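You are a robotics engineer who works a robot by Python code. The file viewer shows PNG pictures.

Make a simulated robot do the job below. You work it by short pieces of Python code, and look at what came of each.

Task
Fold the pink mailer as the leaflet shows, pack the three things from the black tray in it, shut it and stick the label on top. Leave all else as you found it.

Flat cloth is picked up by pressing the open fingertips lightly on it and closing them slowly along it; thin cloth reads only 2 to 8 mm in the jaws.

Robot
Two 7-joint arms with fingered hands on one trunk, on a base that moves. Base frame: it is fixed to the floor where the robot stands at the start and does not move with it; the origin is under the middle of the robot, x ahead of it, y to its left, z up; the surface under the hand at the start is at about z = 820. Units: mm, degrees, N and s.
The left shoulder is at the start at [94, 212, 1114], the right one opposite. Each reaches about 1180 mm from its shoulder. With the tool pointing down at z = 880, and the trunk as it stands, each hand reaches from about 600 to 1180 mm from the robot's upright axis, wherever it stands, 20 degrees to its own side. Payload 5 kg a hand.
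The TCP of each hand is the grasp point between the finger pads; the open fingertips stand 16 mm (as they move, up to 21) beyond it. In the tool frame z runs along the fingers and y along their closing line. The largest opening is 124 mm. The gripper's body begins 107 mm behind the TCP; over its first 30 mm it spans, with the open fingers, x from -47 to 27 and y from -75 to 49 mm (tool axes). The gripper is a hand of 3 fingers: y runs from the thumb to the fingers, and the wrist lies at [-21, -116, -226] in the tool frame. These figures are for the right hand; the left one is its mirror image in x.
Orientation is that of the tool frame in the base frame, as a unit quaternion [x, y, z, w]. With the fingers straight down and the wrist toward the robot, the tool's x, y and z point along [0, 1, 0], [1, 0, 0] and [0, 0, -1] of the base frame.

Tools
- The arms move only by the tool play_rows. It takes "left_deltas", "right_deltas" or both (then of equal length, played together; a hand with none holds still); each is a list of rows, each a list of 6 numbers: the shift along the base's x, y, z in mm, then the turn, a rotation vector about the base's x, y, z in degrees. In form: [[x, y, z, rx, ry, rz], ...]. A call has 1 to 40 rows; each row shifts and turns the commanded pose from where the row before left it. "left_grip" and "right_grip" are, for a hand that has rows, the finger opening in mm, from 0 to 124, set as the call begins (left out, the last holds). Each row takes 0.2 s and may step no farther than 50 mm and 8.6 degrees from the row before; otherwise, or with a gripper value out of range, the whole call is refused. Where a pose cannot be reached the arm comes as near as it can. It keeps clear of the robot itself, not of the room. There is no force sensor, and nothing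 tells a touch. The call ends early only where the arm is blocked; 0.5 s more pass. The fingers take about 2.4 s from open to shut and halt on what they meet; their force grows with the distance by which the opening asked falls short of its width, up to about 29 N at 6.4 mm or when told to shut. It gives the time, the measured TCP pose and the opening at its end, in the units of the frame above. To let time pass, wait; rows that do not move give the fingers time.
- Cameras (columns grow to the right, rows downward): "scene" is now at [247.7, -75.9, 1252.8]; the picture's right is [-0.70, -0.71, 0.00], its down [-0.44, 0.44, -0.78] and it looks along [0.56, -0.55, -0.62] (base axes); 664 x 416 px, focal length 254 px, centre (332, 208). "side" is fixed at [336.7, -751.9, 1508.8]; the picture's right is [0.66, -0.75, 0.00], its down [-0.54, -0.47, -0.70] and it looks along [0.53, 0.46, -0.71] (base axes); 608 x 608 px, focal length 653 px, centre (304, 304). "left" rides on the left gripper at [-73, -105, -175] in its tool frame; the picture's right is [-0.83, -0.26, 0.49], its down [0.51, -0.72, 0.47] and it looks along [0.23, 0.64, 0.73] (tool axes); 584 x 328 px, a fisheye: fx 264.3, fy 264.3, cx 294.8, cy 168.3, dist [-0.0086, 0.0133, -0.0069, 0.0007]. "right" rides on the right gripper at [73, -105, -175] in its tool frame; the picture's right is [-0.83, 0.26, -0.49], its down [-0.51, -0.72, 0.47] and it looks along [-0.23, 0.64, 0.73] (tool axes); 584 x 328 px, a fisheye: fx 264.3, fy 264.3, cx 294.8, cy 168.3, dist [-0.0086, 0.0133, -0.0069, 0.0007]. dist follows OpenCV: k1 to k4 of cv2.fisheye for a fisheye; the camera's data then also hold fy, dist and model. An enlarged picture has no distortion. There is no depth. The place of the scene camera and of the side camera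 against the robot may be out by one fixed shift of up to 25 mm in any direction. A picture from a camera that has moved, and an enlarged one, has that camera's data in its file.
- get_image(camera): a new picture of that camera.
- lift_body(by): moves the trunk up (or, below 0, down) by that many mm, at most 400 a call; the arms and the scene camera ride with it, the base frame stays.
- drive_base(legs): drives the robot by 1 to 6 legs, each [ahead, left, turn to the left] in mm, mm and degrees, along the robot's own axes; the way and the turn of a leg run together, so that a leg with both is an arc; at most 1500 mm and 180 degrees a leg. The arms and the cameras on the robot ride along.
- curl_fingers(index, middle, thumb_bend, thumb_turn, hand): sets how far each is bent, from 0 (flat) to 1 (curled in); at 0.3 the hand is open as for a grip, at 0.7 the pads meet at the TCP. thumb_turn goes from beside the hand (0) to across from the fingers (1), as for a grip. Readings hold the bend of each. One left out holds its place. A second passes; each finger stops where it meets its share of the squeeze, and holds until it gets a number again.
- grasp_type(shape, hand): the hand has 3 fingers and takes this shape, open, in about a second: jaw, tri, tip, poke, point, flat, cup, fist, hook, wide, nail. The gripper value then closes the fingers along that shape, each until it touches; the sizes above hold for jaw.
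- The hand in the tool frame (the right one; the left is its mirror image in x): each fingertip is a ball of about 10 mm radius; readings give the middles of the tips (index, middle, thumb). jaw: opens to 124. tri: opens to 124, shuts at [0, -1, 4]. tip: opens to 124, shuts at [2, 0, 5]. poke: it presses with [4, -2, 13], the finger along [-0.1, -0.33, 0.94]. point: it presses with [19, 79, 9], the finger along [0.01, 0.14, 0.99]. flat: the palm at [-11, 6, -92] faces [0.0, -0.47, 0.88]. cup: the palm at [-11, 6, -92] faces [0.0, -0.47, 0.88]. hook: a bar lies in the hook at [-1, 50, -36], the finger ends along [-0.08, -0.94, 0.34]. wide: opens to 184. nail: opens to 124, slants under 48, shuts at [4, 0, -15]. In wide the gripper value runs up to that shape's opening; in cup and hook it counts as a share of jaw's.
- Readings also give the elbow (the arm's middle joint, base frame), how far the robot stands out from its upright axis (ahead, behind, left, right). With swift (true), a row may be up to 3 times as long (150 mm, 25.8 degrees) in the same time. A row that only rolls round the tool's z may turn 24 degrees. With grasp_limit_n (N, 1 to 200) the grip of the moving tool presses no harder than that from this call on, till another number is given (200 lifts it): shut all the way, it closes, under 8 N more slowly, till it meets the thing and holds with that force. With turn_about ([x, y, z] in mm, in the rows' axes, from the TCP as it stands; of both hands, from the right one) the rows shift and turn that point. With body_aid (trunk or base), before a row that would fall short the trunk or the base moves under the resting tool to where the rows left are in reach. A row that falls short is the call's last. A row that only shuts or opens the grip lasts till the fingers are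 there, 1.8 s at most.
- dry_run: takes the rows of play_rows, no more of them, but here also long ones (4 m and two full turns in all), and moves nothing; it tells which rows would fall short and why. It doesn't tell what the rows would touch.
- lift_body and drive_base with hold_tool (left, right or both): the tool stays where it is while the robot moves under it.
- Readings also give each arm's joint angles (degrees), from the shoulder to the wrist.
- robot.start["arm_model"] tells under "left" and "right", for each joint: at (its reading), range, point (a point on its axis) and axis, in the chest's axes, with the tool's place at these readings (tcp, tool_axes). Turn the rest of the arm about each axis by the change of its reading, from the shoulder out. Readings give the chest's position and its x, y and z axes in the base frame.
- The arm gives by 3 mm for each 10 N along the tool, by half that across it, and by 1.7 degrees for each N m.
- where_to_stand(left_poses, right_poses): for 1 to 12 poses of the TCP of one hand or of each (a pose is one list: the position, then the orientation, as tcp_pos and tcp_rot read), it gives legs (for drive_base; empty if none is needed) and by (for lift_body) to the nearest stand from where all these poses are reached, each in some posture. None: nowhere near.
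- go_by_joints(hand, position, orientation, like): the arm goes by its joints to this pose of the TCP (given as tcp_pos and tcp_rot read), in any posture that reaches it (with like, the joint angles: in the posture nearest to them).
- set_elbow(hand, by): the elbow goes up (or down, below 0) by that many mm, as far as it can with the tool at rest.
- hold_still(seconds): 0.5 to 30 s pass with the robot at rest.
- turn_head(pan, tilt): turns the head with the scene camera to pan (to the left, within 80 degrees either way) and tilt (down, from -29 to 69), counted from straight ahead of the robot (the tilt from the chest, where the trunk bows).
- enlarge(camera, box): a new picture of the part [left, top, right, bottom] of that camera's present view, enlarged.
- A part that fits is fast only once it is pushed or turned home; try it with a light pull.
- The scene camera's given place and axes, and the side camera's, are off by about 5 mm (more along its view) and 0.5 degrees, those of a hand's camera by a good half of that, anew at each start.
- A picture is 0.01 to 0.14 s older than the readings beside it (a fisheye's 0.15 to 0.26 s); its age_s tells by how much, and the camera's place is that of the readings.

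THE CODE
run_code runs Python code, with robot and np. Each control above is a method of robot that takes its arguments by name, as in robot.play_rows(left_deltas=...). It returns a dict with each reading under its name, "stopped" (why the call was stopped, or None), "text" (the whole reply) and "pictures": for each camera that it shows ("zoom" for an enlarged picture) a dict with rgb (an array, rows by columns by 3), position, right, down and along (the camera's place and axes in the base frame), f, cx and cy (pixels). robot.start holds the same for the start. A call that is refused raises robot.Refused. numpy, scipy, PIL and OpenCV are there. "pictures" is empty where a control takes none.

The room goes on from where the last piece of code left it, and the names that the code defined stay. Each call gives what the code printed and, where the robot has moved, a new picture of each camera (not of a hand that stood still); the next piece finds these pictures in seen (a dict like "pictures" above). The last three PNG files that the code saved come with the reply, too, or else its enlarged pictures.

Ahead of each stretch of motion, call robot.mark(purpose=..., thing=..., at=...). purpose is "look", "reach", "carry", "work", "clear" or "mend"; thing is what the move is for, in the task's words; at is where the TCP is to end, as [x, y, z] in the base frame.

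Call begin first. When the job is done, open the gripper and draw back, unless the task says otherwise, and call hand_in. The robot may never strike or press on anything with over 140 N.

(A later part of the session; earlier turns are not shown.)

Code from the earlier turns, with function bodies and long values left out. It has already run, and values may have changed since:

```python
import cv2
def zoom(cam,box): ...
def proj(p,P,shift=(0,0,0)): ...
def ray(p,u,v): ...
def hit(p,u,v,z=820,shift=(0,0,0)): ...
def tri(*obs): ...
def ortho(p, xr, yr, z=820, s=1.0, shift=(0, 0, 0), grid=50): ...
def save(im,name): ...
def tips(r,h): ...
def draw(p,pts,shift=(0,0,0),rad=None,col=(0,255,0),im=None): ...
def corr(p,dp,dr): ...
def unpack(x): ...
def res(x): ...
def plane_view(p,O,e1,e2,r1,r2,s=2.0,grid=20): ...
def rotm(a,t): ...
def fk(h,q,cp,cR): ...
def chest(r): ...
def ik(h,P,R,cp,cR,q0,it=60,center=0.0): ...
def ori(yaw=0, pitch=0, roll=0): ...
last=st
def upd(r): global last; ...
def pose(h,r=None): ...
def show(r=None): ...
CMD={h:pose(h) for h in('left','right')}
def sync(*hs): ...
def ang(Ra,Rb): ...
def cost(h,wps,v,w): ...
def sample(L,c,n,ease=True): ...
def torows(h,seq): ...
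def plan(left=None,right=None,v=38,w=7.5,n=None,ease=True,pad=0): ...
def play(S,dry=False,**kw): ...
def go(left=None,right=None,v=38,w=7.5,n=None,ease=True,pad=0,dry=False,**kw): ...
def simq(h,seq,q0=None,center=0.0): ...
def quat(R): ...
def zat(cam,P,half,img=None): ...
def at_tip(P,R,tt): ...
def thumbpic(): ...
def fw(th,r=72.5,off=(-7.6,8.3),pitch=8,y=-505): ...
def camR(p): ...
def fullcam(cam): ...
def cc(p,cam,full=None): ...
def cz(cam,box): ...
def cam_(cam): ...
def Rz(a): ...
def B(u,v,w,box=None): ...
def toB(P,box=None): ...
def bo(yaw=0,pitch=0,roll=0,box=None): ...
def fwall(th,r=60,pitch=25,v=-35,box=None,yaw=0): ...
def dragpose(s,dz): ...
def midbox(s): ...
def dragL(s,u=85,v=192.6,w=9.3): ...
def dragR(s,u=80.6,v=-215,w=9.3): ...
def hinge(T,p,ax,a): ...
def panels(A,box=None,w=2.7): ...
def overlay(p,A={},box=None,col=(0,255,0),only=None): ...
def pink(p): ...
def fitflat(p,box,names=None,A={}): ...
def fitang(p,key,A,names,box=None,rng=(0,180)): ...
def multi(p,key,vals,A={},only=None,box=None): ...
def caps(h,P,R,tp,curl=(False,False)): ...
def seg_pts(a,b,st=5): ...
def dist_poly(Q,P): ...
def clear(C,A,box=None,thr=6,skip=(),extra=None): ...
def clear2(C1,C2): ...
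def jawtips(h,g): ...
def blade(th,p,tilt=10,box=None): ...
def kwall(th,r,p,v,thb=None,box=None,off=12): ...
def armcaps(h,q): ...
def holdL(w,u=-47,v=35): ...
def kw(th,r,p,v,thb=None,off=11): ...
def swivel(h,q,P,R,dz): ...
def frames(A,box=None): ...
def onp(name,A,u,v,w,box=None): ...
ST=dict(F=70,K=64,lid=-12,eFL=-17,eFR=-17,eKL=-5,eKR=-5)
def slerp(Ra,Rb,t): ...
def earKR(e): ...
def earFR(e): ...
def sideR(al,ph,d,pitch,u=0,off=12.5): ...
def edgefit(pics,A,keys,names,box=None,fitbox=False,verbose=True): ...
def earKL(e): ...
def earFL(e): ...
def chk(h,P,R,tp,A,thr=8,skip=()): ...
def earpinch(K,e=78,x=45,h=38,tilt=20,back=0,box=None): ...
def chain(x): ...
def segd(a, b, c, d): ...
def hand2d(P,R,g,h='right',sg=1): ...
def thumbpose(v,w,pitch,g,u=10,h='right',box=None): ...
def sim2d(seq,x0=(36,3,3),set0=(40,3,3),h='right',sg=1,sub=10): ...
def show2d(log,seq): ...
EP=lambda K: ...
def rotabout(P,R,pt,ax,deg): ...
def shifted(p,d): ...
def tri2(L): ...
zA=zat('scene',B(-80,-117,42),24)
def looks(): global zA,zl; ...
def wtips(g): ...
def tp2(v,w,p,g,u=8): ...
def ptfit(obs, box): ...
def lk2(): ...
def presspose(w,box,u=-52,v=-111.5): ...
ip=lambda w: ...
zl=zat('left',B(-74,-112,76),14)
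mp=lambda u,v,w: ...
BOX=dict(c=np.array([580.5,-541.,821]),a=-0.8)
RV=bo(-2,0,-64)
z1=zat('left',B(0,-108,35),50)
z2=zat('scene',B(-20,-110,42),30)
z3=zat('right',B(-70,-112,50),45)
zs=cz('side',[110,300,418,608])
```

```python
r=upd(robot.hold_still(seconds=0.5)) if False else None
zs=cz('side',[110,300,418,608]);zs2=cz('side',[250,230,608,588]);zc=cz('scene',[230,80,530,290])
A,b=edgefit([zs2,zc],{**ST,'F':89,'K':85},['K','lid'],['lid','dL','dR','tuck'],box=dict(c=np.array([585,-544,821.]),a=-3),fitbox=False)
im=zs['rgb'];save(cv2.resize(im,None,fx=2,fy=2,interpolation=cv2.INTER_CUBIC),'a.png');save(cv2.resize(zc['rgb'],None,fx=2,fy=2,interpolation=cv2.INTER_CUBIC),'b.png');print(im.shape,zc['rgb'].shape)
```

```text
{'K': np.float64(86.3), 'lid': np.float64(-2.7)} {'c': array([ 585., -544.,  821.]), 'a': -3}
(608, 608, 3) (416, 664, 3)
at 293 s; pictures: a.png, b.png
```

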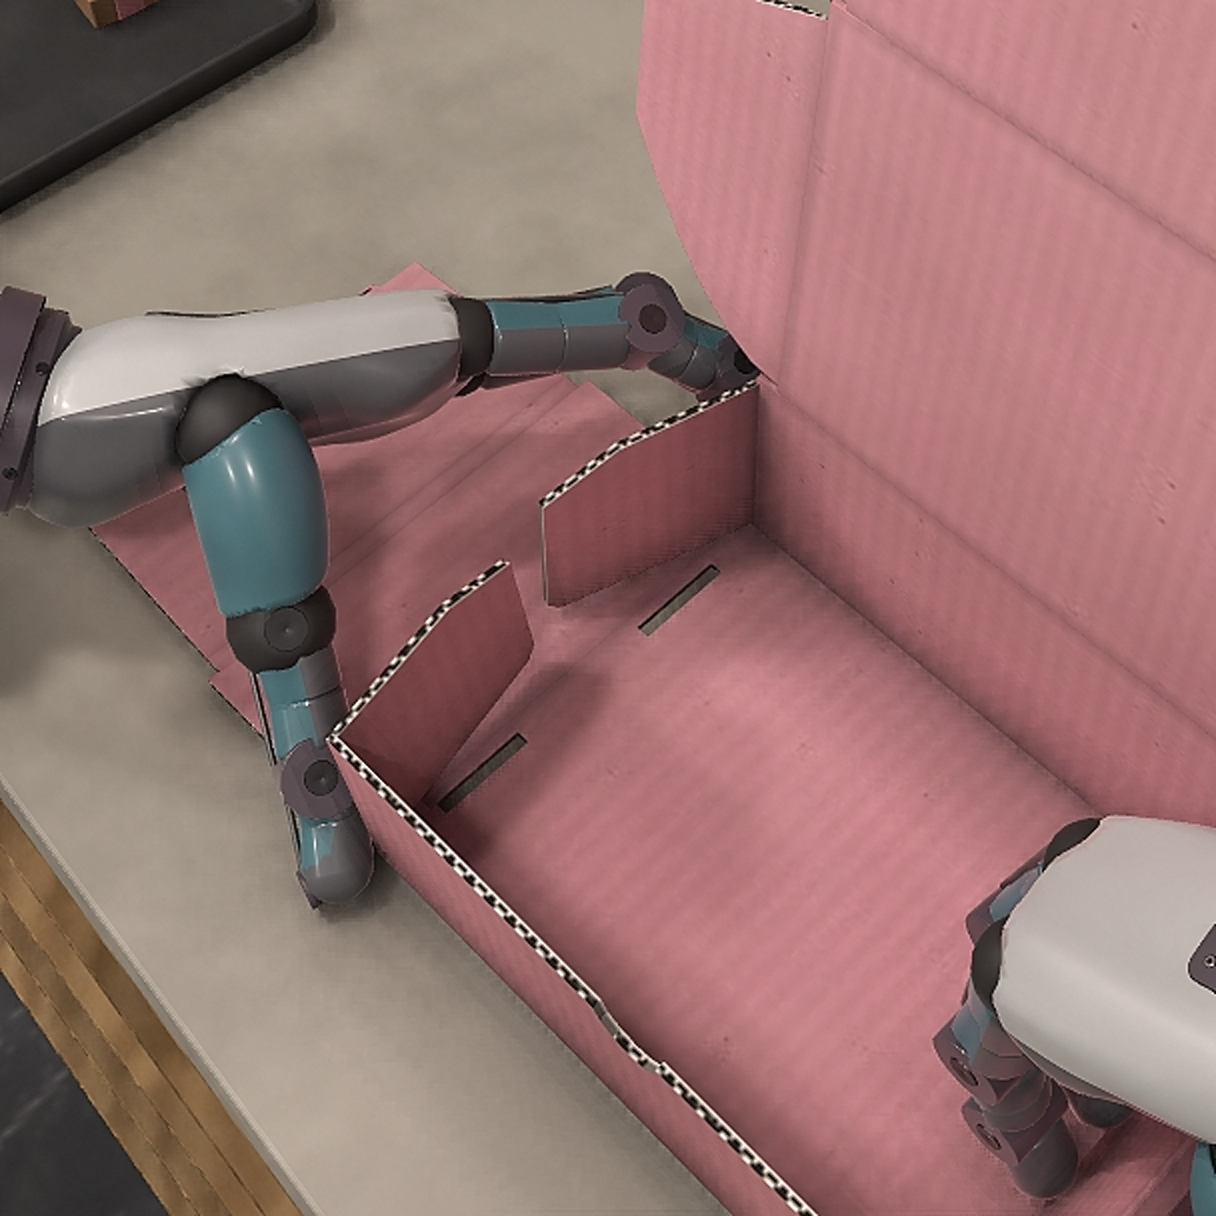

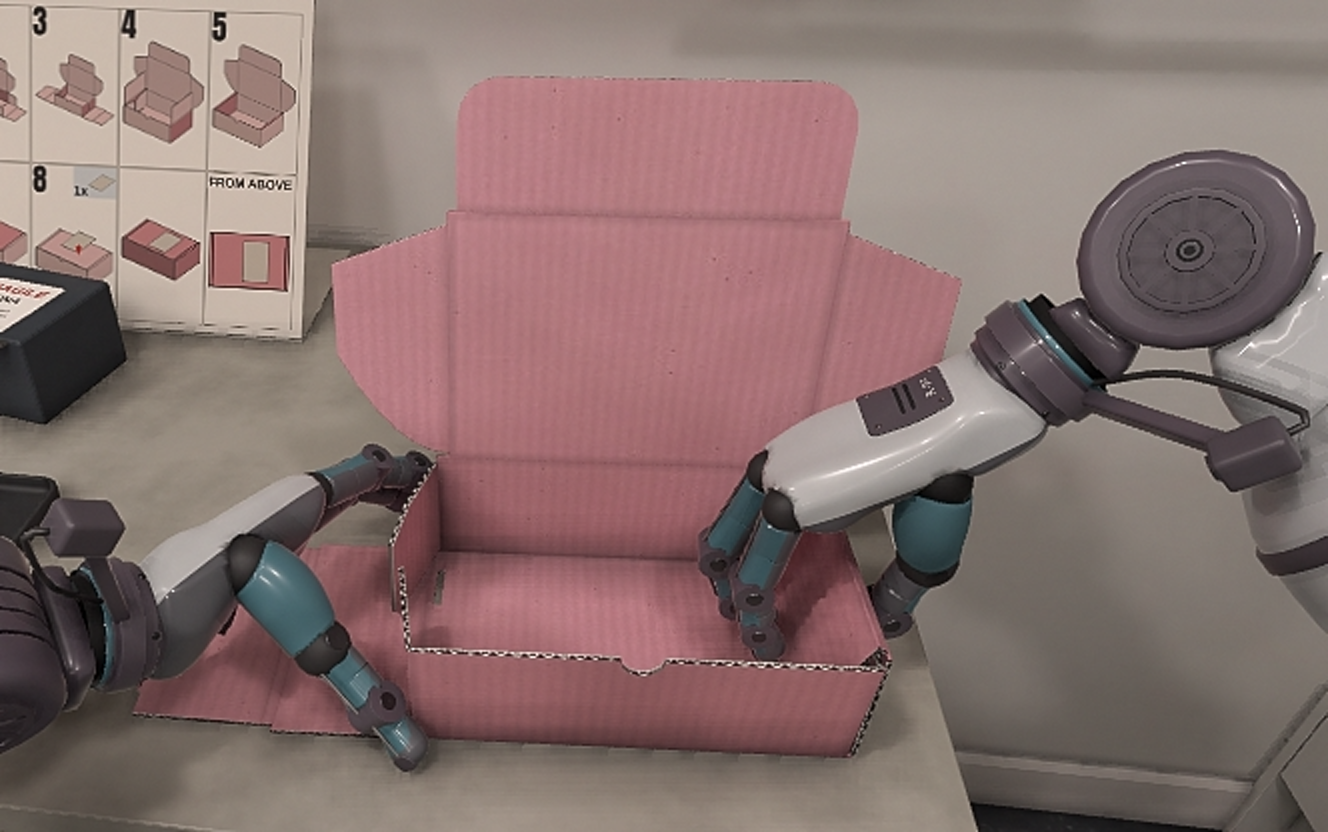

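```python
b=ptfit([(zs,679.5/2,600.5/2,(40.5,111.4,2.7)),(zs,482/2,773/2,(-40.5,111.4,2.7)),(zs,752/2,523/2,(76.5,114.5,2.7)),(zc,853/2,756/2,(-78,-119,0)),(zc,272/2,731/2,(-78,193,0))],BOX)
BOX=b
A,_=edgefit([zs2,zc],{**ST,'F':89,'K':85},['K','lid'],['lid','dL','dR','tuck'])
A2,_=edgefit([zs,zc],{**A,'F':89},['F','eFL'],['F','eFL'] if 'F' in panels() else ['front','eFL'])
print(panels().keys())
save(np.hstack([overlay(zs,A2,BOX),cv2.resize(overlay(zc,A2,BOX),(970,608))]),'a.png')
print([toB(t).round(0) for t in tips(last,'left')],[toB(t).round(0) for t in tips(last,'right')])
```

```text
[ 586.1 -549.8   -2.8] [ 0.1  0.9  0.5  1.4 -0.3  1.2 -1.2 -2.4  1.  -1.1]
{'K': np.float64(88.7), 'lid': np.float64(-5.6)} {'c': array([ 586.1, -549.8,  821. ]), 'a': np.float64(-2.763447786305251)}
Traceback (most recent call last):
  File "code168", line 4, in <module>
    A2,_=edgefit([zs,zc],{**A,'F':89},['F','eFL'],['F','eFL'] if 'F' in panels() else ['front','eFL'])
                                                                        ~~~~~~^^
TypeError: panels() missing 1 required positional argument: 'A'
at 293 s; pictures: none, as the robot has not moved
```

```python
print(panels(A).keys())
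A2={**A,'F':89.5}
save(np.hstack([overlay(zs,A2,BOX),cv2.resize(overlay(zc,A2,BOX),(970,608))]),'d.png')
print([toB(t).round(0) for t in tips(last,'left')],[toB(t).round(0) for t in tips(last,'right')],toB(pose('right')[0]),toB(CMD['right'][0]))
z1=zat('left',B(40,-108,4),14);z2=zat('left',B(-40,-108,4),14);save(np.hstack([z1['rgb'],z2['rgb']]),'a.png')
z3=zat('scene',B(-76,-112,76),9);z2=zat('right',B(-76,-113,76),11);save(np.hstack([z3['rgb'],cv2.resize(z2['rgb'],(416,416))]),'b.png')
```

```text
dict_keys(['floor', 'F', 'K', 'lid', 'tuck', 'eFL', 'eKL', 'oL', 'sL', 'iL', 'dL', 'slotFL', 'slotKL', 'eFR', 'eKR', 'oR', 'sR', 'iR', 'dR', 'slotFR', 'slotKR'])
[array([ 89., 113.,  50.]), array([ 89., 123.,  28.]), array([-87., 116.,  11.])] [array([-19., -81.,  20.]), array([  5., -81.,  21.]), array([ -14., -130.,   23.])] [ -12.  -104.7   26.3] [ -10.5 -104.5   26. ]
at 293 s; pictures: d.png, a.png, b.png
```

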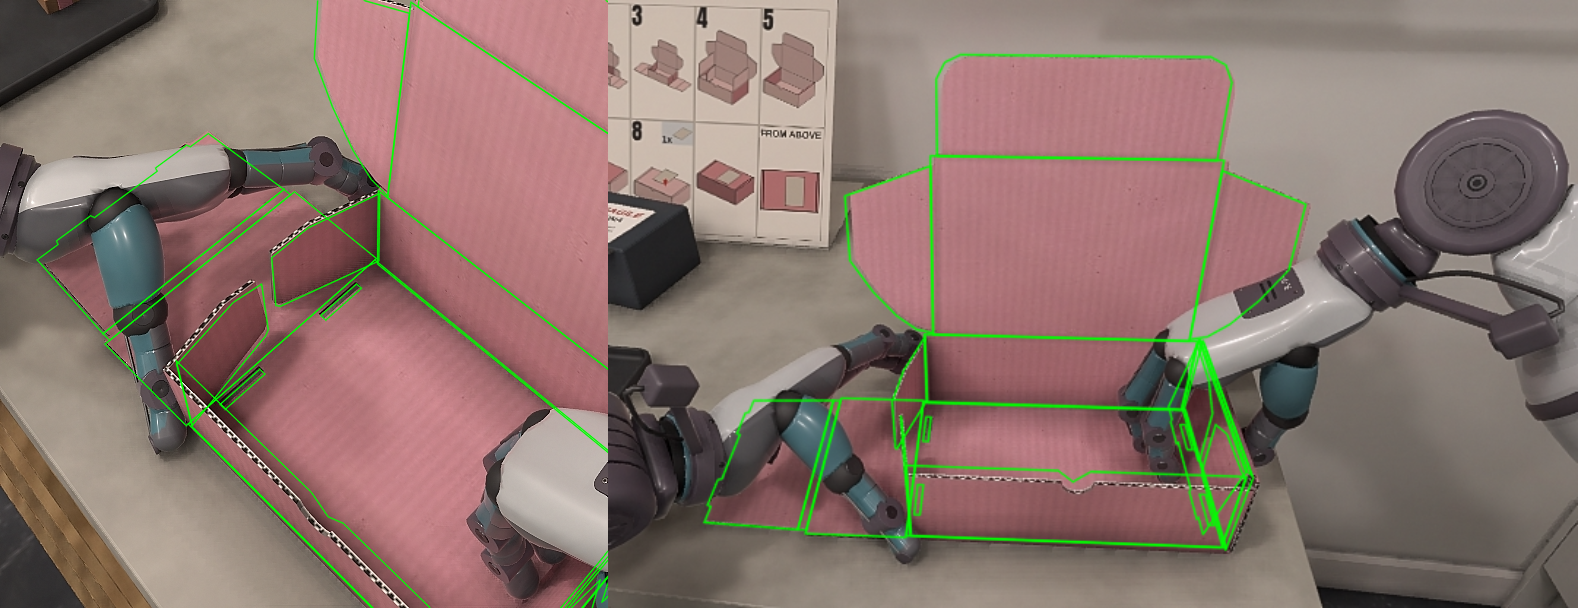

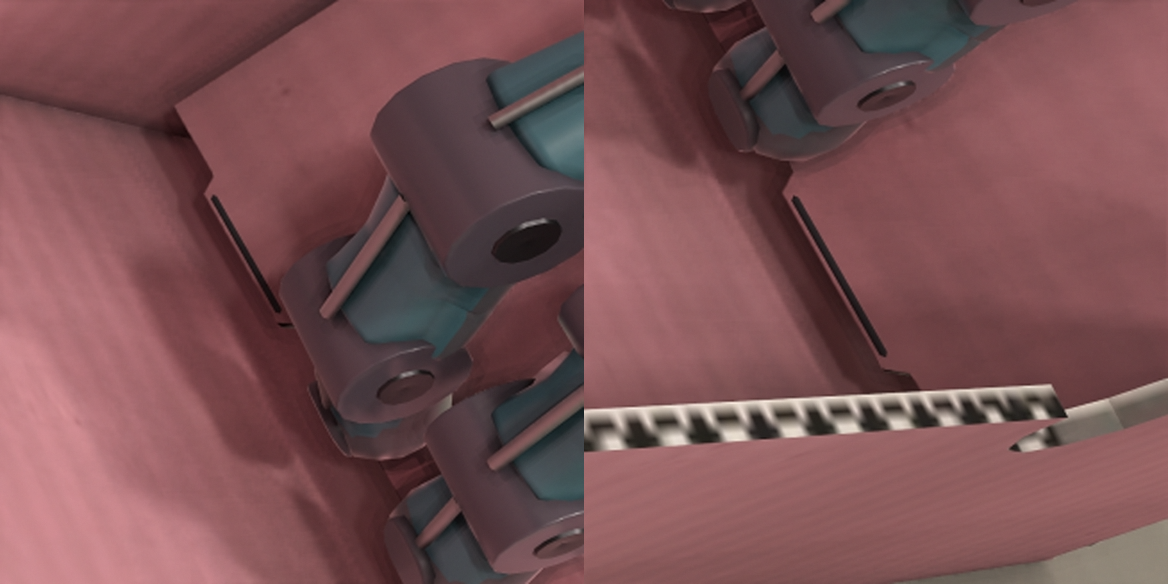

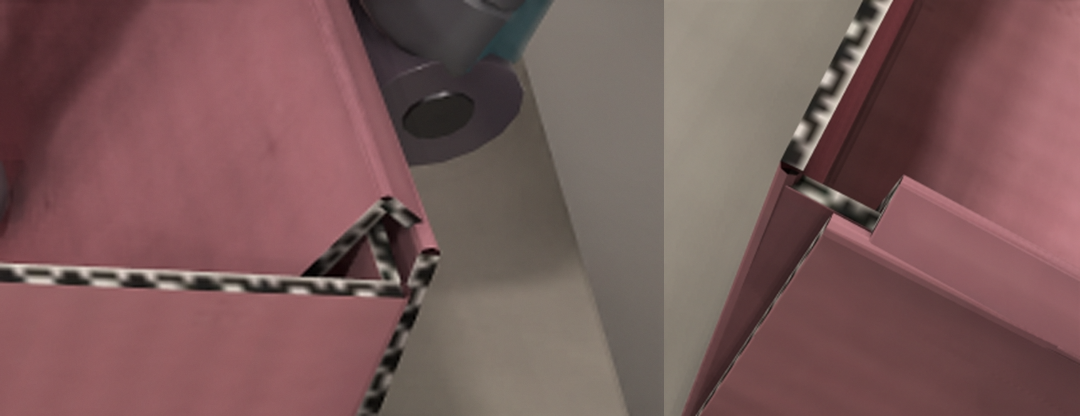

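```python
P,R=CMD['left']
robot.mark(purpose='work',thing='pink mailer front and back walls',at=(P+Rz(BOX['a'])@[0,-7,10]).round().tolist())
r=go(left=[(P+Rz(BOX['a'])@[0,-7,10],R)],v=4,pad=2)
print([toB(t).round(0) for t in tips(last,'left')],[toB(t).round(0) for t in tips(last,'right')]);show()
def meas(F=89.5):
    global zs,zs2,zc,A
    zs=cz('side',[110,300,418,608]);zs2=cz('side',[250,230,608,588]);zc=cz('scene',[230,80,530,290])
    A,_=edgefit([zs2,zc],{**ST,'F':F,'K':88},['K','lid'],['lid','dL','dR','tuck'])
    save(np.hstack([overlay(zs,A,BOX),cv2.resize(overlay(zc,A,BOX),(970,608))]),'d.png')
    z1=zat('left',B(40,-108,4),14);z2=zat('left',B(-40,-108,4),14);save(np.hstack([z1['rgb'],z2['rgb']]),'a.png')
    z3=zat('scene',B(-76,-112,76),9);z2=zat('right',B(-76,-113,76),11);save(np.hstack([z3['rgb'],cv2.resize(z2['rgb'],(416,416))]),'b.png')
meas()
```

```text
left at [ 576.2 -455.5  864.5] err [-0.2  1.4 -0.5] rot err 0.5 grip 175.9
[array([ 88., 109.,  60.]), array([ 88., 117.,  38.]), array([-99., 120.,  17.])] [array([-19., -81.,  22.]), array([  5., -81.,  21.]), array([ -13., -130.,   23.])]
left [ 576.2 -455.5  864.5] grip 175.9 fingers [0.14, 0.16, 0.18, 1.0] q [ 92.  58. -74. 121.  47. -20.  97.] elb [225. 130. 970.] 
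   tips [[678.9, -445.3, 881.1], [679.2, -437.4, 859.2], [493.3, -425.0, 837.7]]
right [ 569.  -653.7  847.4] grip 28.1 jaw [0.62, 0.61, 0.61, 1.0] q [ 81.  47. -36. 107.  92. -85. -38.] elb [  250. -1017.   904.] 
   tips [[562.8, -630.0, 843.0], [587.4, -631.2, 842.4], [566.4, -678.6, 843.9]]
t 294.8 base [-106.5, -467.9, 0.0] chest [-32.8, -469.0, 1128.8]
{'K': np.float64(87.7), 'lid': np.float64(-6.7)} {'c': array([ 586.1, -549.8,  821. ]), 'a': np.float64(-2.763447786305251)}
at 295 s; pictures: scene, left, side, d.png, a.png, b.png
```

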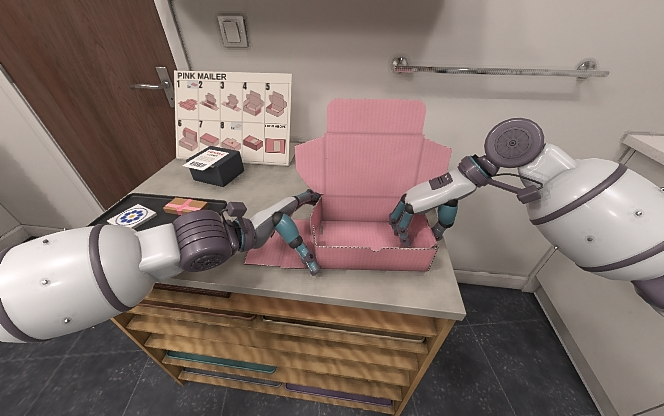

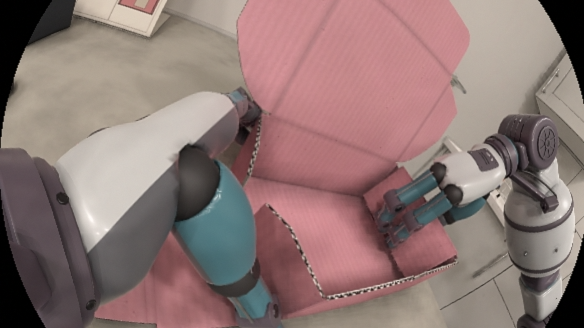

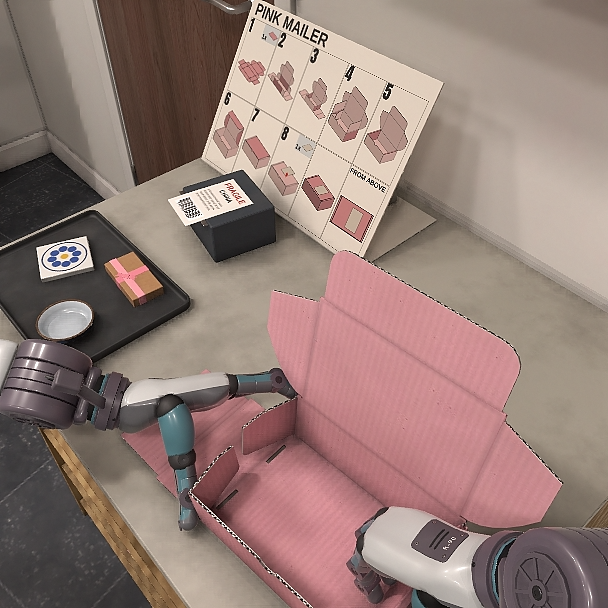

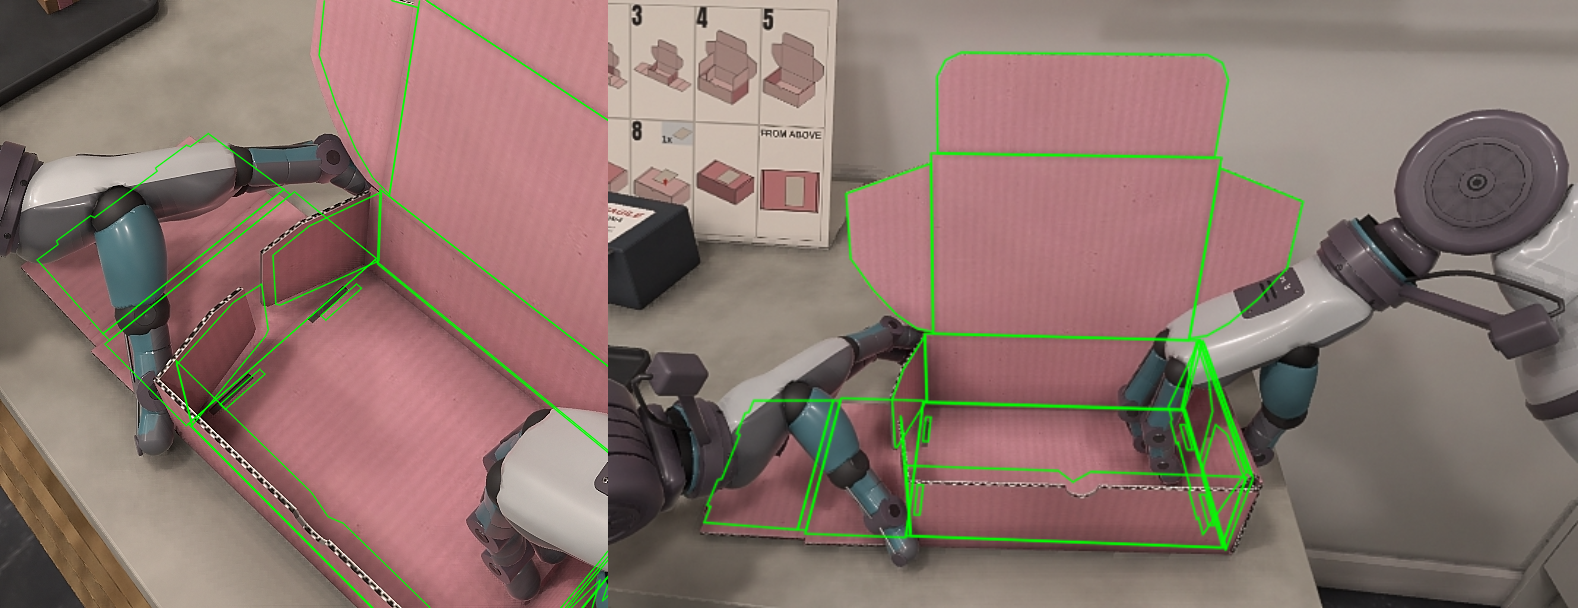

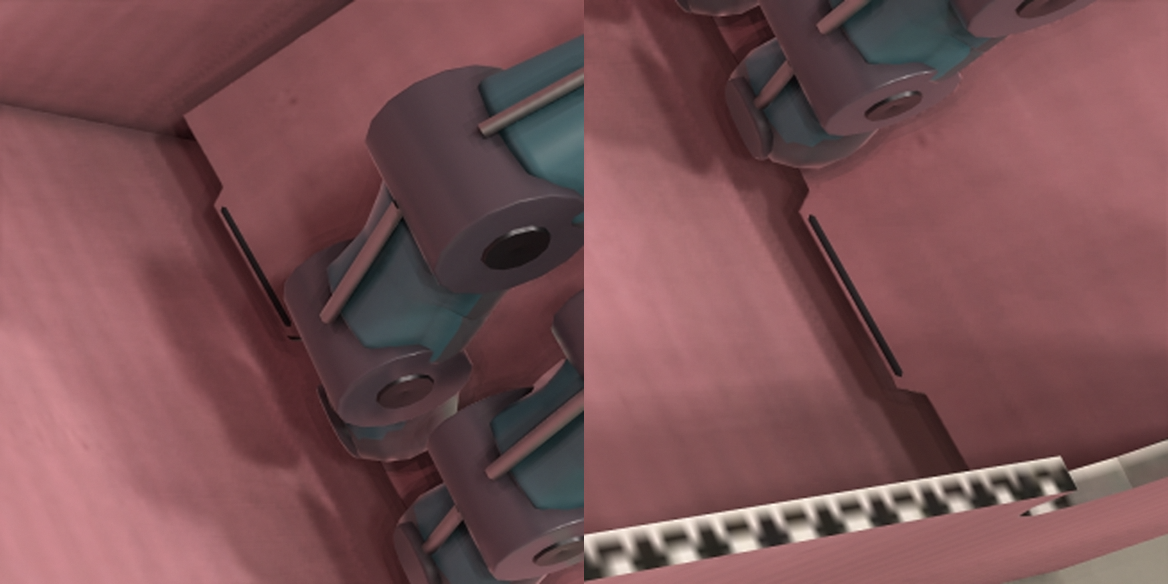

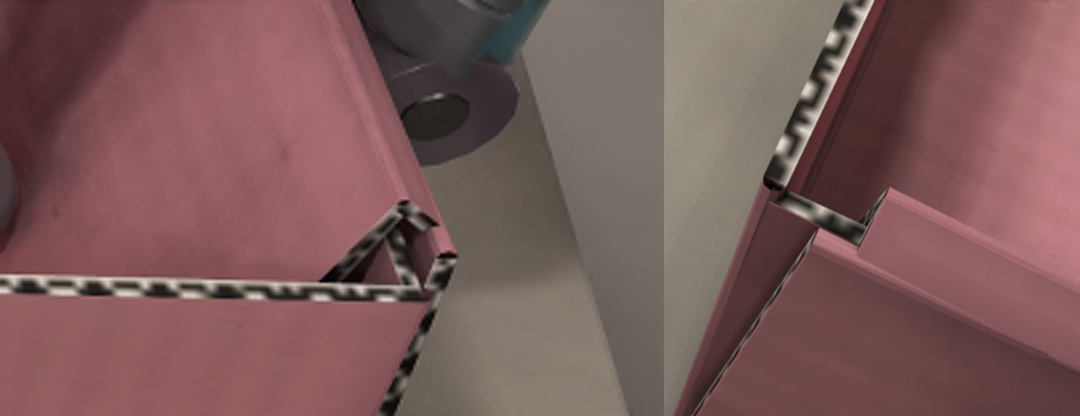

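```python
P,R=pose('left');print([(R.T@(np.array(t)-P)).round(0) for t in tips(last,'left')],toB(P));print(Rz(BOX['a']).T@R)
z1=zat('scene',B(-80,120,35),36);z2=zat('side',B(-80,120,35),70);z3=zat('left',B(-80,120,35),70);z4=zat('right',B(-80,120,35),30);z5=zat('left',B(80,120,45),40)
save(np.hstack([cv2.resize(z1['rgb'],(608,608)),z2['rgb']]),'a.png');save(np.hstack([cv2.resize(z['rgb'],(584,584)) for z in(z3,z4,z5)]),'b.png')
```

```text
[array([ -9., 102., -21.]), array([ 15., 102., -18.]), array([ 36., -84., -13.])] [-14.4  93.8  43.5]
[[-0.   1.   0. ]
 [ 0.4  0.  -0.9]
 [-0.9  0.  -0.4]]
at 295 s; pictures: a.png, b.png
```

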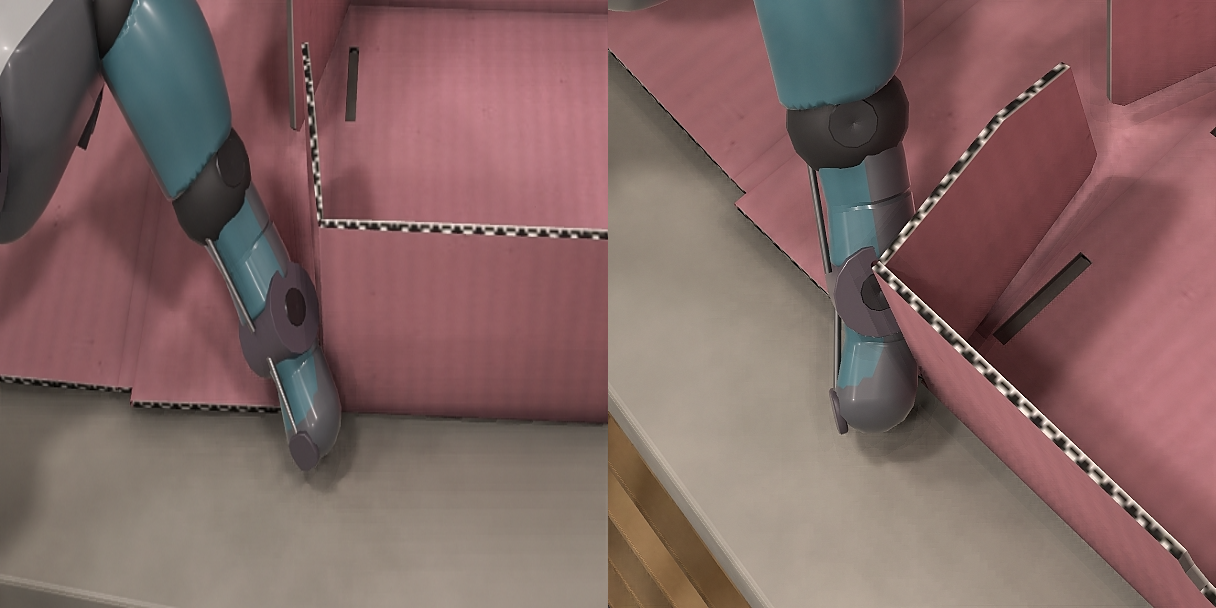

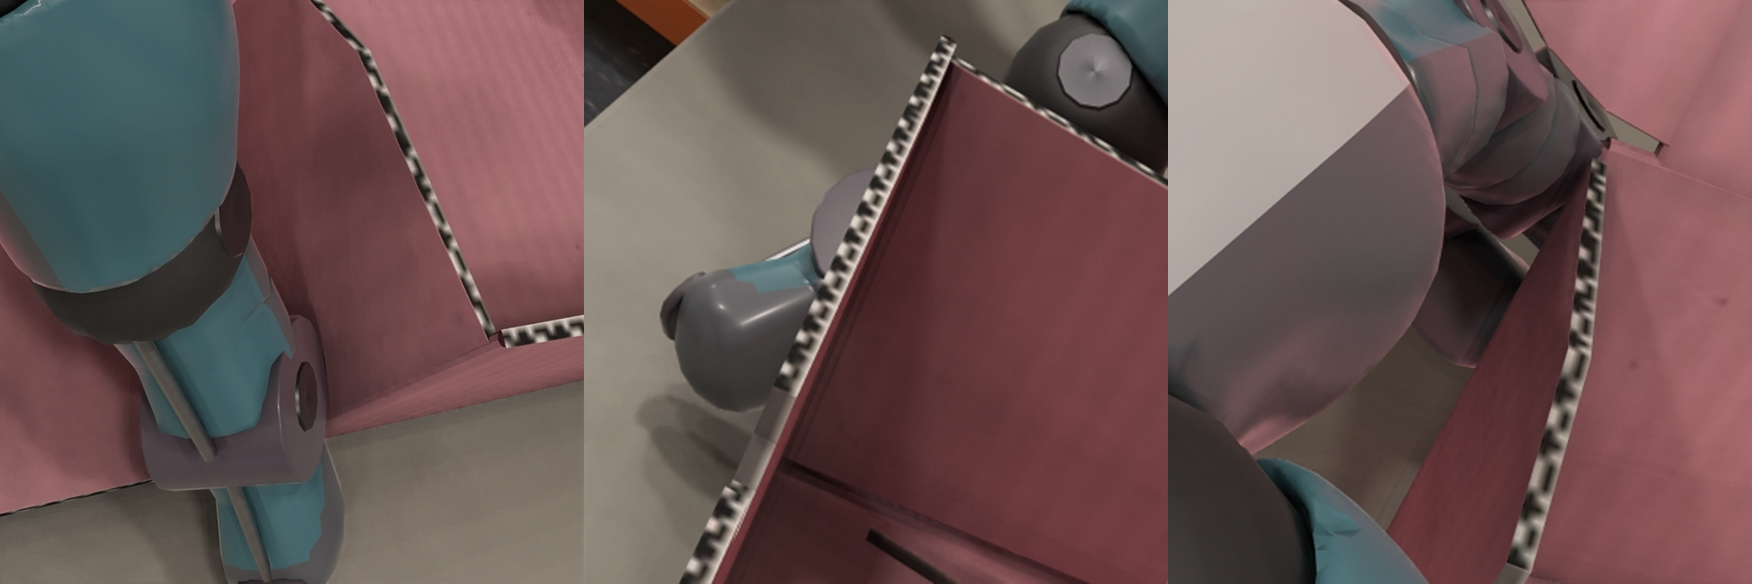

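```python
P,R=CMD['left'];it=np.array(tips(last,'left')[0])
vb=Rz(BOX['a'])@[0,1,0]
P2,R2=rotabout(P,R,it,vb,8);P2=P2+Rz(BOX['a'])@[0,-4,-7]
print(toB(P2));print([(np.round(q),round(e,1),m) for q,e,m,el in simq('left',[(P2,R2)])])
r=go(left=[(P2,R2)],v=6,w=3)
r=upd(robot.curl_fingers(thumb_bend=0.24,hand='left'))
print([toB(t).round(0) for t in tips(last,'left')],[toB(t).round(0) for t in tips(last,'right')]);show()
meas()
```

```text
[-15.3  88.3  51.3]
[(array([ 98.,  58., -79., 120.,  58., -24.,  96.]), np.float64(0.0), np.float64(23.63497518931051))]
left at [ 575.  -459.4  872.4] err [0.  1.5 0.1] rot err 0.2 grip 179.5
[array([ 87., 102.,  53.]), array([ 86., 112.,  31.]), array([-88., 111.,  31.])] [array([-20., -82.,  23.]), array([  5., -82.,  23.]), array([ -11., -133.,   22.])]
left [ 574.1 -460.4  872.4] grip 161.6 fingers [0.14, 0.15, 0.05, 1.0] q [100.  58. -80. 120.  61. -23.  94.] elb [ 243.  130. 1002.] 
   tips [[678.3, -452.1, 874.0], [677.3, -442.3, 851.7], [503.4, -434.3, 852.0]]
right [ 569.7 -654.9  848.4] grip 28.5 jaw [0.61, 0.61, 0.6, 1.0] q [ 81.  47. -36. 107.  92. -85. -38.] elb [  249. -1019.   901.] 
   tips [[562.0, -630.7, 843.8], [587.3, -632.2, 844.0], [568.6, -681.9, 842.9]]
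t 297.6 base [-106.4, -468.0, 0.0] chest [-33.5, -470.2, 1125.8]
{'K': np.float64(92.4), 'lid': np.float64(-5.6)} {'c': array([ 586.1, -549.8,  821. ]), 'a': np.float64(-2.763447786305251)}
at 298 s; pictures: scene, left, side, d.png, a.png, b.png
```

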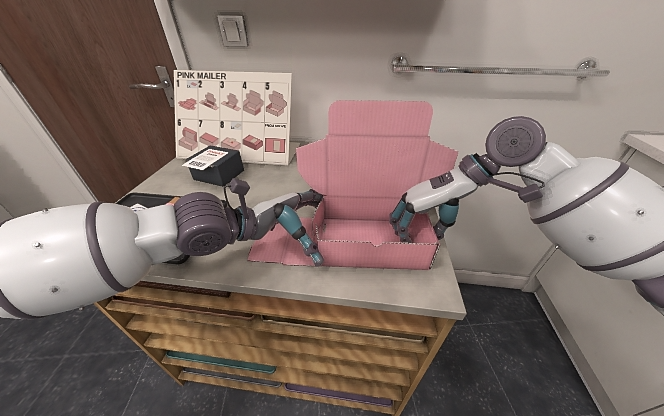

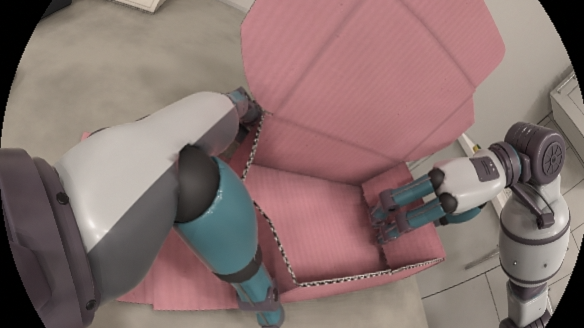

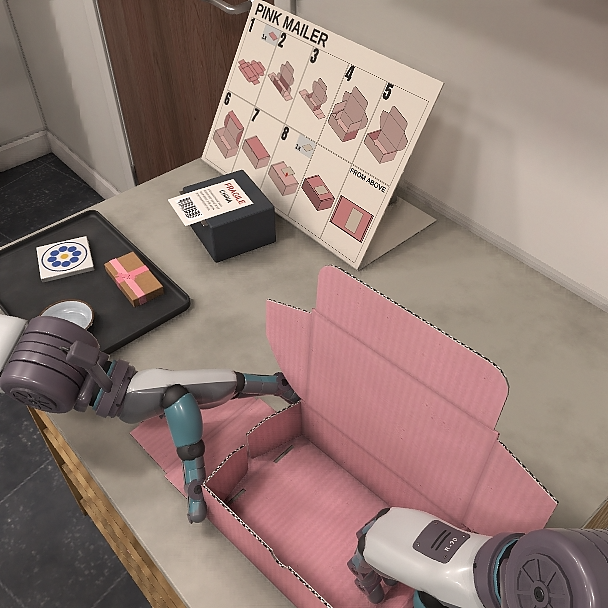

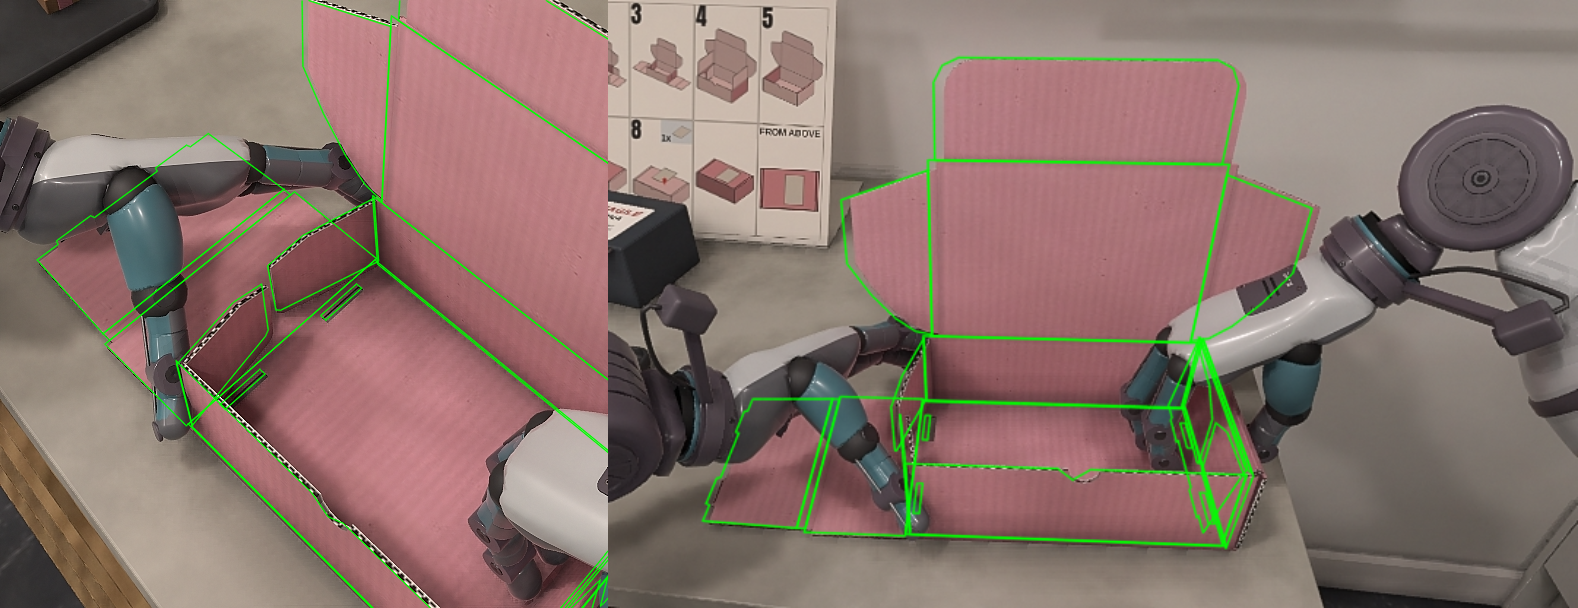

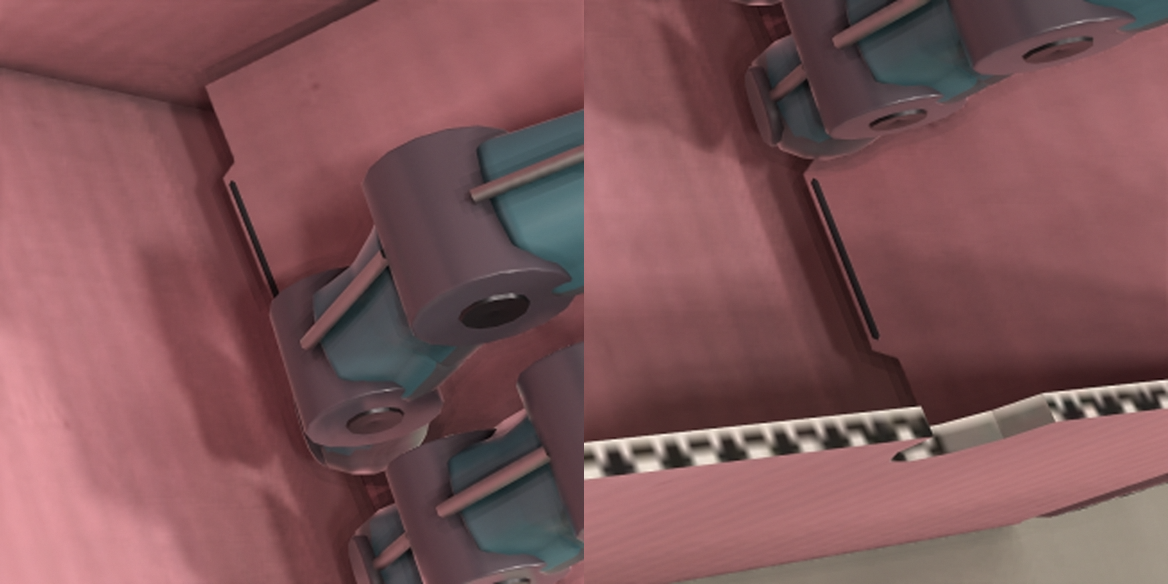

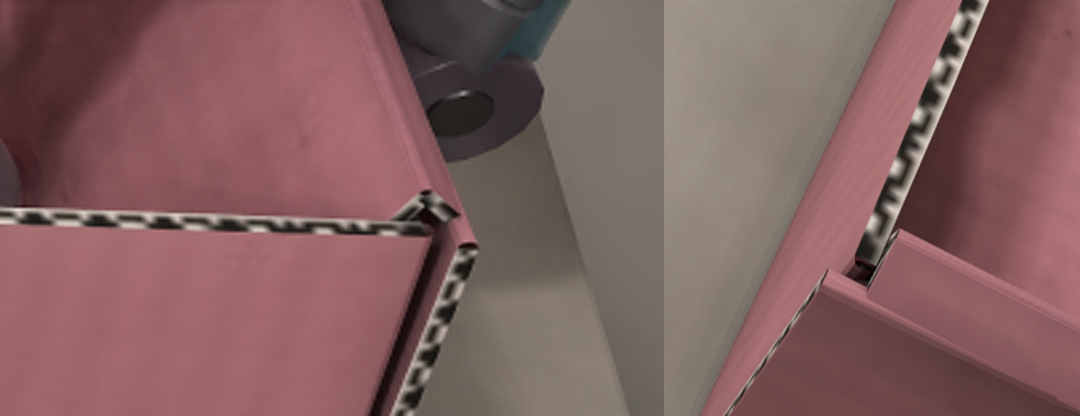

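```python
r=upd(robot.curl_fingers(thumb_bend=0.215,hand='left'))
print([toB(t).round(0) for t in tips(last,'left')],[toB(t).round(0) for t in tips(last,'right')]);show()
meas()
```

```text
[array([ 88., 103.,  54.]), array([ 86., 111.,  32.]), array([-97., 117.,  31.])] [array([-19., -80.,  22.]), array([  6., -80.,  22.]), array([ -13., -125.,   23.])]
left [ 574.6 -460.8  872.6] grip 171.1 fingers [0.14, 0.16, 0.27, 1.0] q [ 99.  58. -79. 120.  59. -23.  96.] elb [243. 129. 996.] 
   tips [[678.7, -451.4, 875.1], [677.2, -443.0, 853.4], [495.3, -428.2, 851.8]]
right [ 569.4 -651.8  847.5] grip 25.4 jaw [0.62, 0.61, 0.61, 1.0] q [ 81.  47. -36. 107.  92. -85. -38.] elb [  248. -1018.   902.] 
   tips [[563.1, -628.5, 842.7], [587.8, -630.0, 842.7], [567.3, -674.3, 843.5]]
t 299.0 base [-106.5, -467.9, 0.0] chest [-33.2, -469.8, 1125.8]
{'K': np.float64(94.5), 'lid': np.float64(-8.4)} {'c': array([ 586.1, -549.8,  821. ]), 'a': np.float64(-2.763447786305251)}
at 299 s; pictures: scene, right, left, side, d.png, a.png, b.png
```

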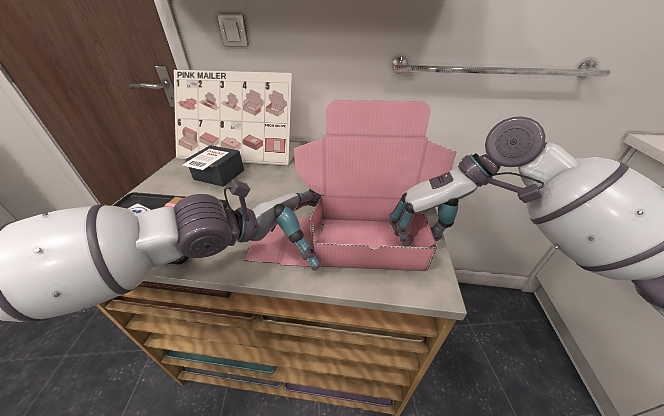

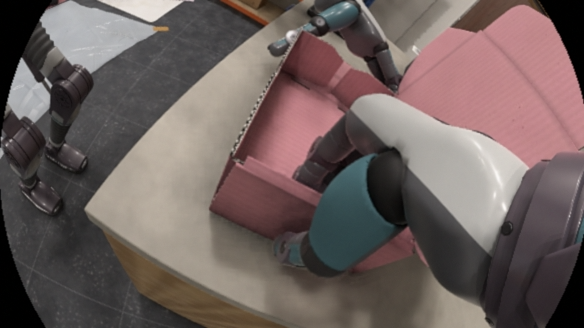

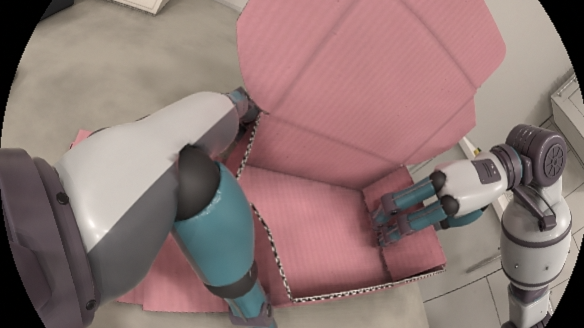

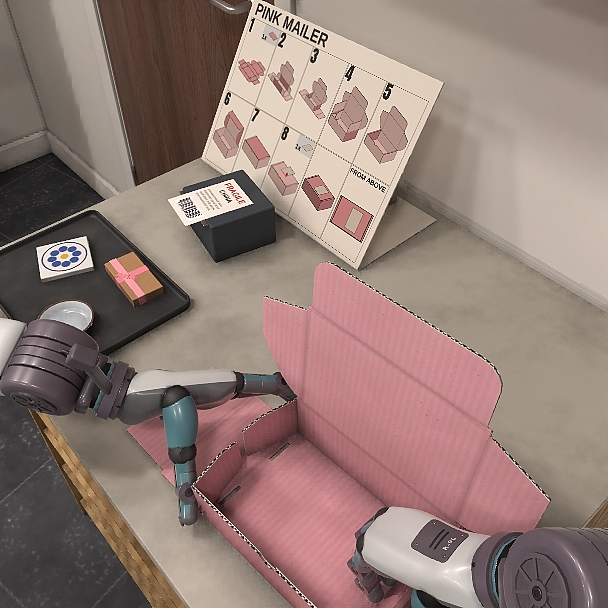

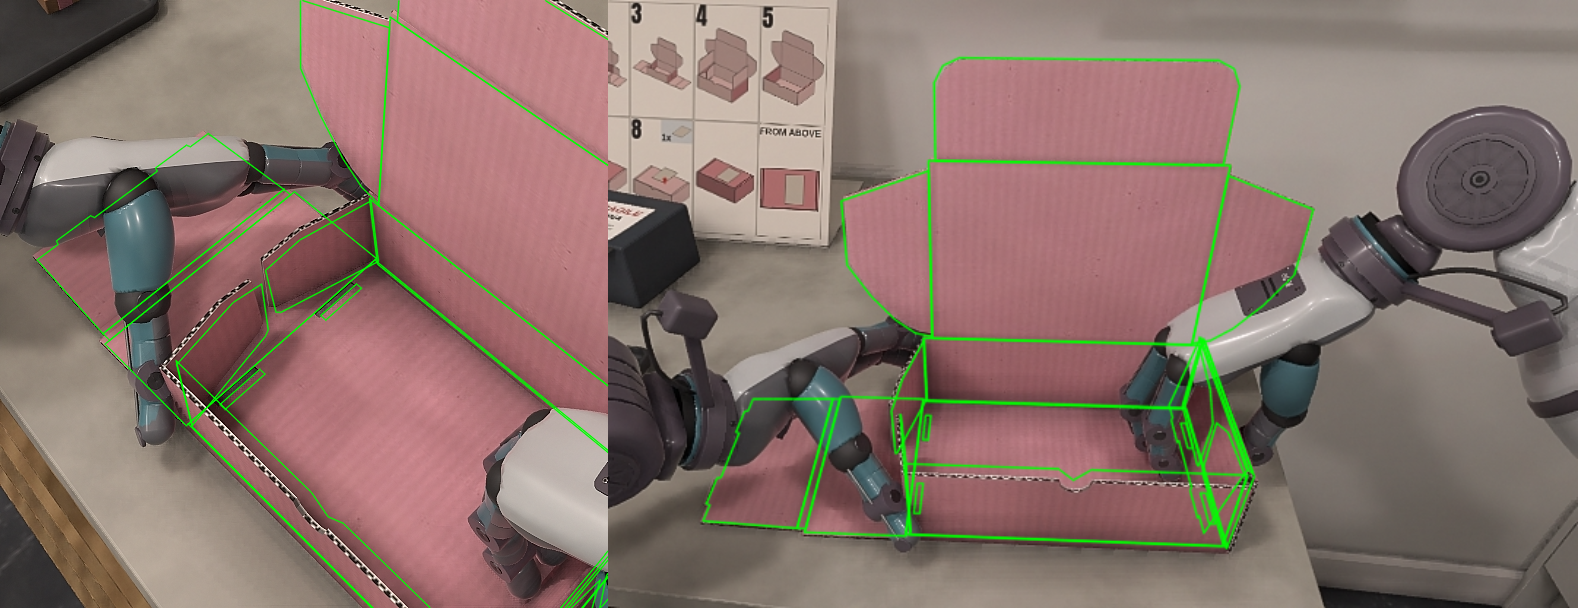

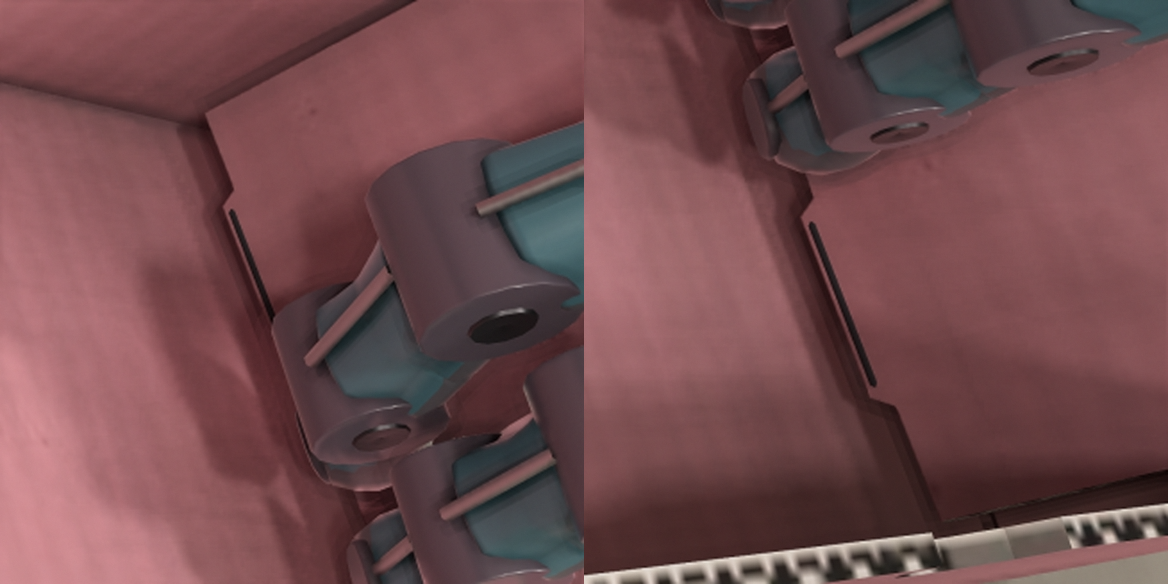

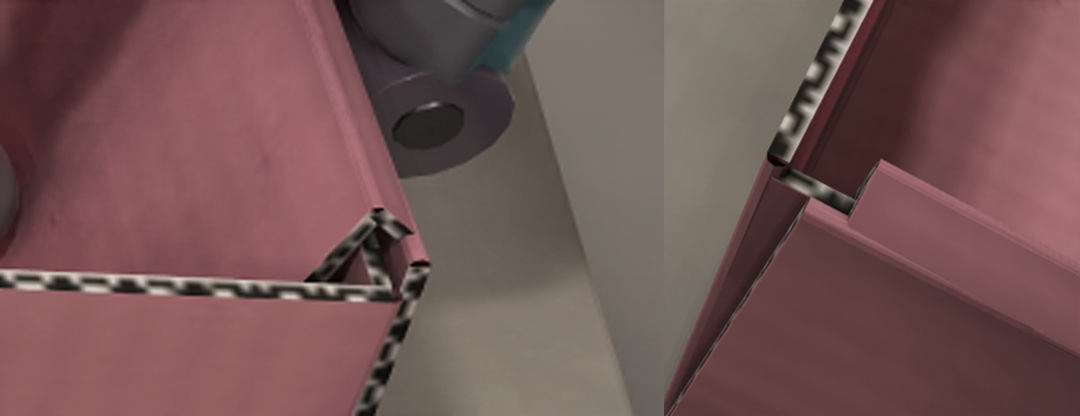

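```python
r=upd(robot.curl_fingers(thumb_bend=0.23,hand='left'))
print([toB(t).round(0) for t in tips(last,'left')],[toB(t).round(0) for t in tips(last,'right')])
P,R=CMD['right'];print(Rz(BOX['a']).T@R,toB(P))
robot.mark(purpose='work',thing='pink mailer right inner panel',at=(P+Rz(BOX['a'])@[0,-5,-3]).round().tolist())
r=go(right=[(P+Rz(BOX['a'])@[0,-5,-3],R)],n=4,pad=4,right_grip=15)
print([toB(t).round(0) for t in tips(last,'left')],[toB(t).round(0) for t in tips(last,'right')]);show()
meas()
```

```text
[array([ 87., 103.,  54.]), array([ 84., 111.,  32.]), array([-97., 115.,  30.])] [array([-19., -79.,  22.]), array([  6., -80.,  22.]), array([ -11., -128.,   24.])]
[[-1.   0.1  0. ]
 [ 0.1  1.   0. ]
 [ 0.   0.  -1. ]] [ -10.5 -104.5   26. ]
right at [ 567.9 -658.4  845.3] err [-2.4  0.4  1.3] rot err 0.4 grip 17.2
[array([ 89., 102.,  53.]), array([ 84., 111.,  32.]), array([-98., 117.,  31.])] [array([-20., -95.,  21.]), array([  4., -92.,  21.]), array([ -13., -127.,   21.])]
left [ 574.2 -460.9  872.6] grip 173.0 fingers [0.14, 0.16, 0.26, 1.0] q [ 99.  58. -79. 120.  60. -23.  95.] elb [244. 129. 996.] 
   tips [[679.4, -452.4, 873.8], [675.6, -442.8, 853.3], [494.0, -428.2, 851.9]]
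right [ 567.9 -658.4  845.3] grip 17.2 jaw [0.68, 0.65, 0.64, 1.0] q [ 80.  48. -36. 107.  92. -85. -39.] elb [  247. -1022.   902.] 
   tips [[561.5, -643.3, 842.4], [585.3, -641.6, 841.8], [567.1, -675.9, 842.4]]
t 302.5 base [-106.4, -467.9, 0.0] chest [-33.3, -469.8, 1125.8]
{'K': np.float64(92.6), 'lid': np.float64(-7.9)} {'c': array([ 586.1, -549.8,  821. ]), 'a': np.float64(-2.763447786305251)}
at 302 s; pictures: scene, right, side, d.png, a.png, b.png
```

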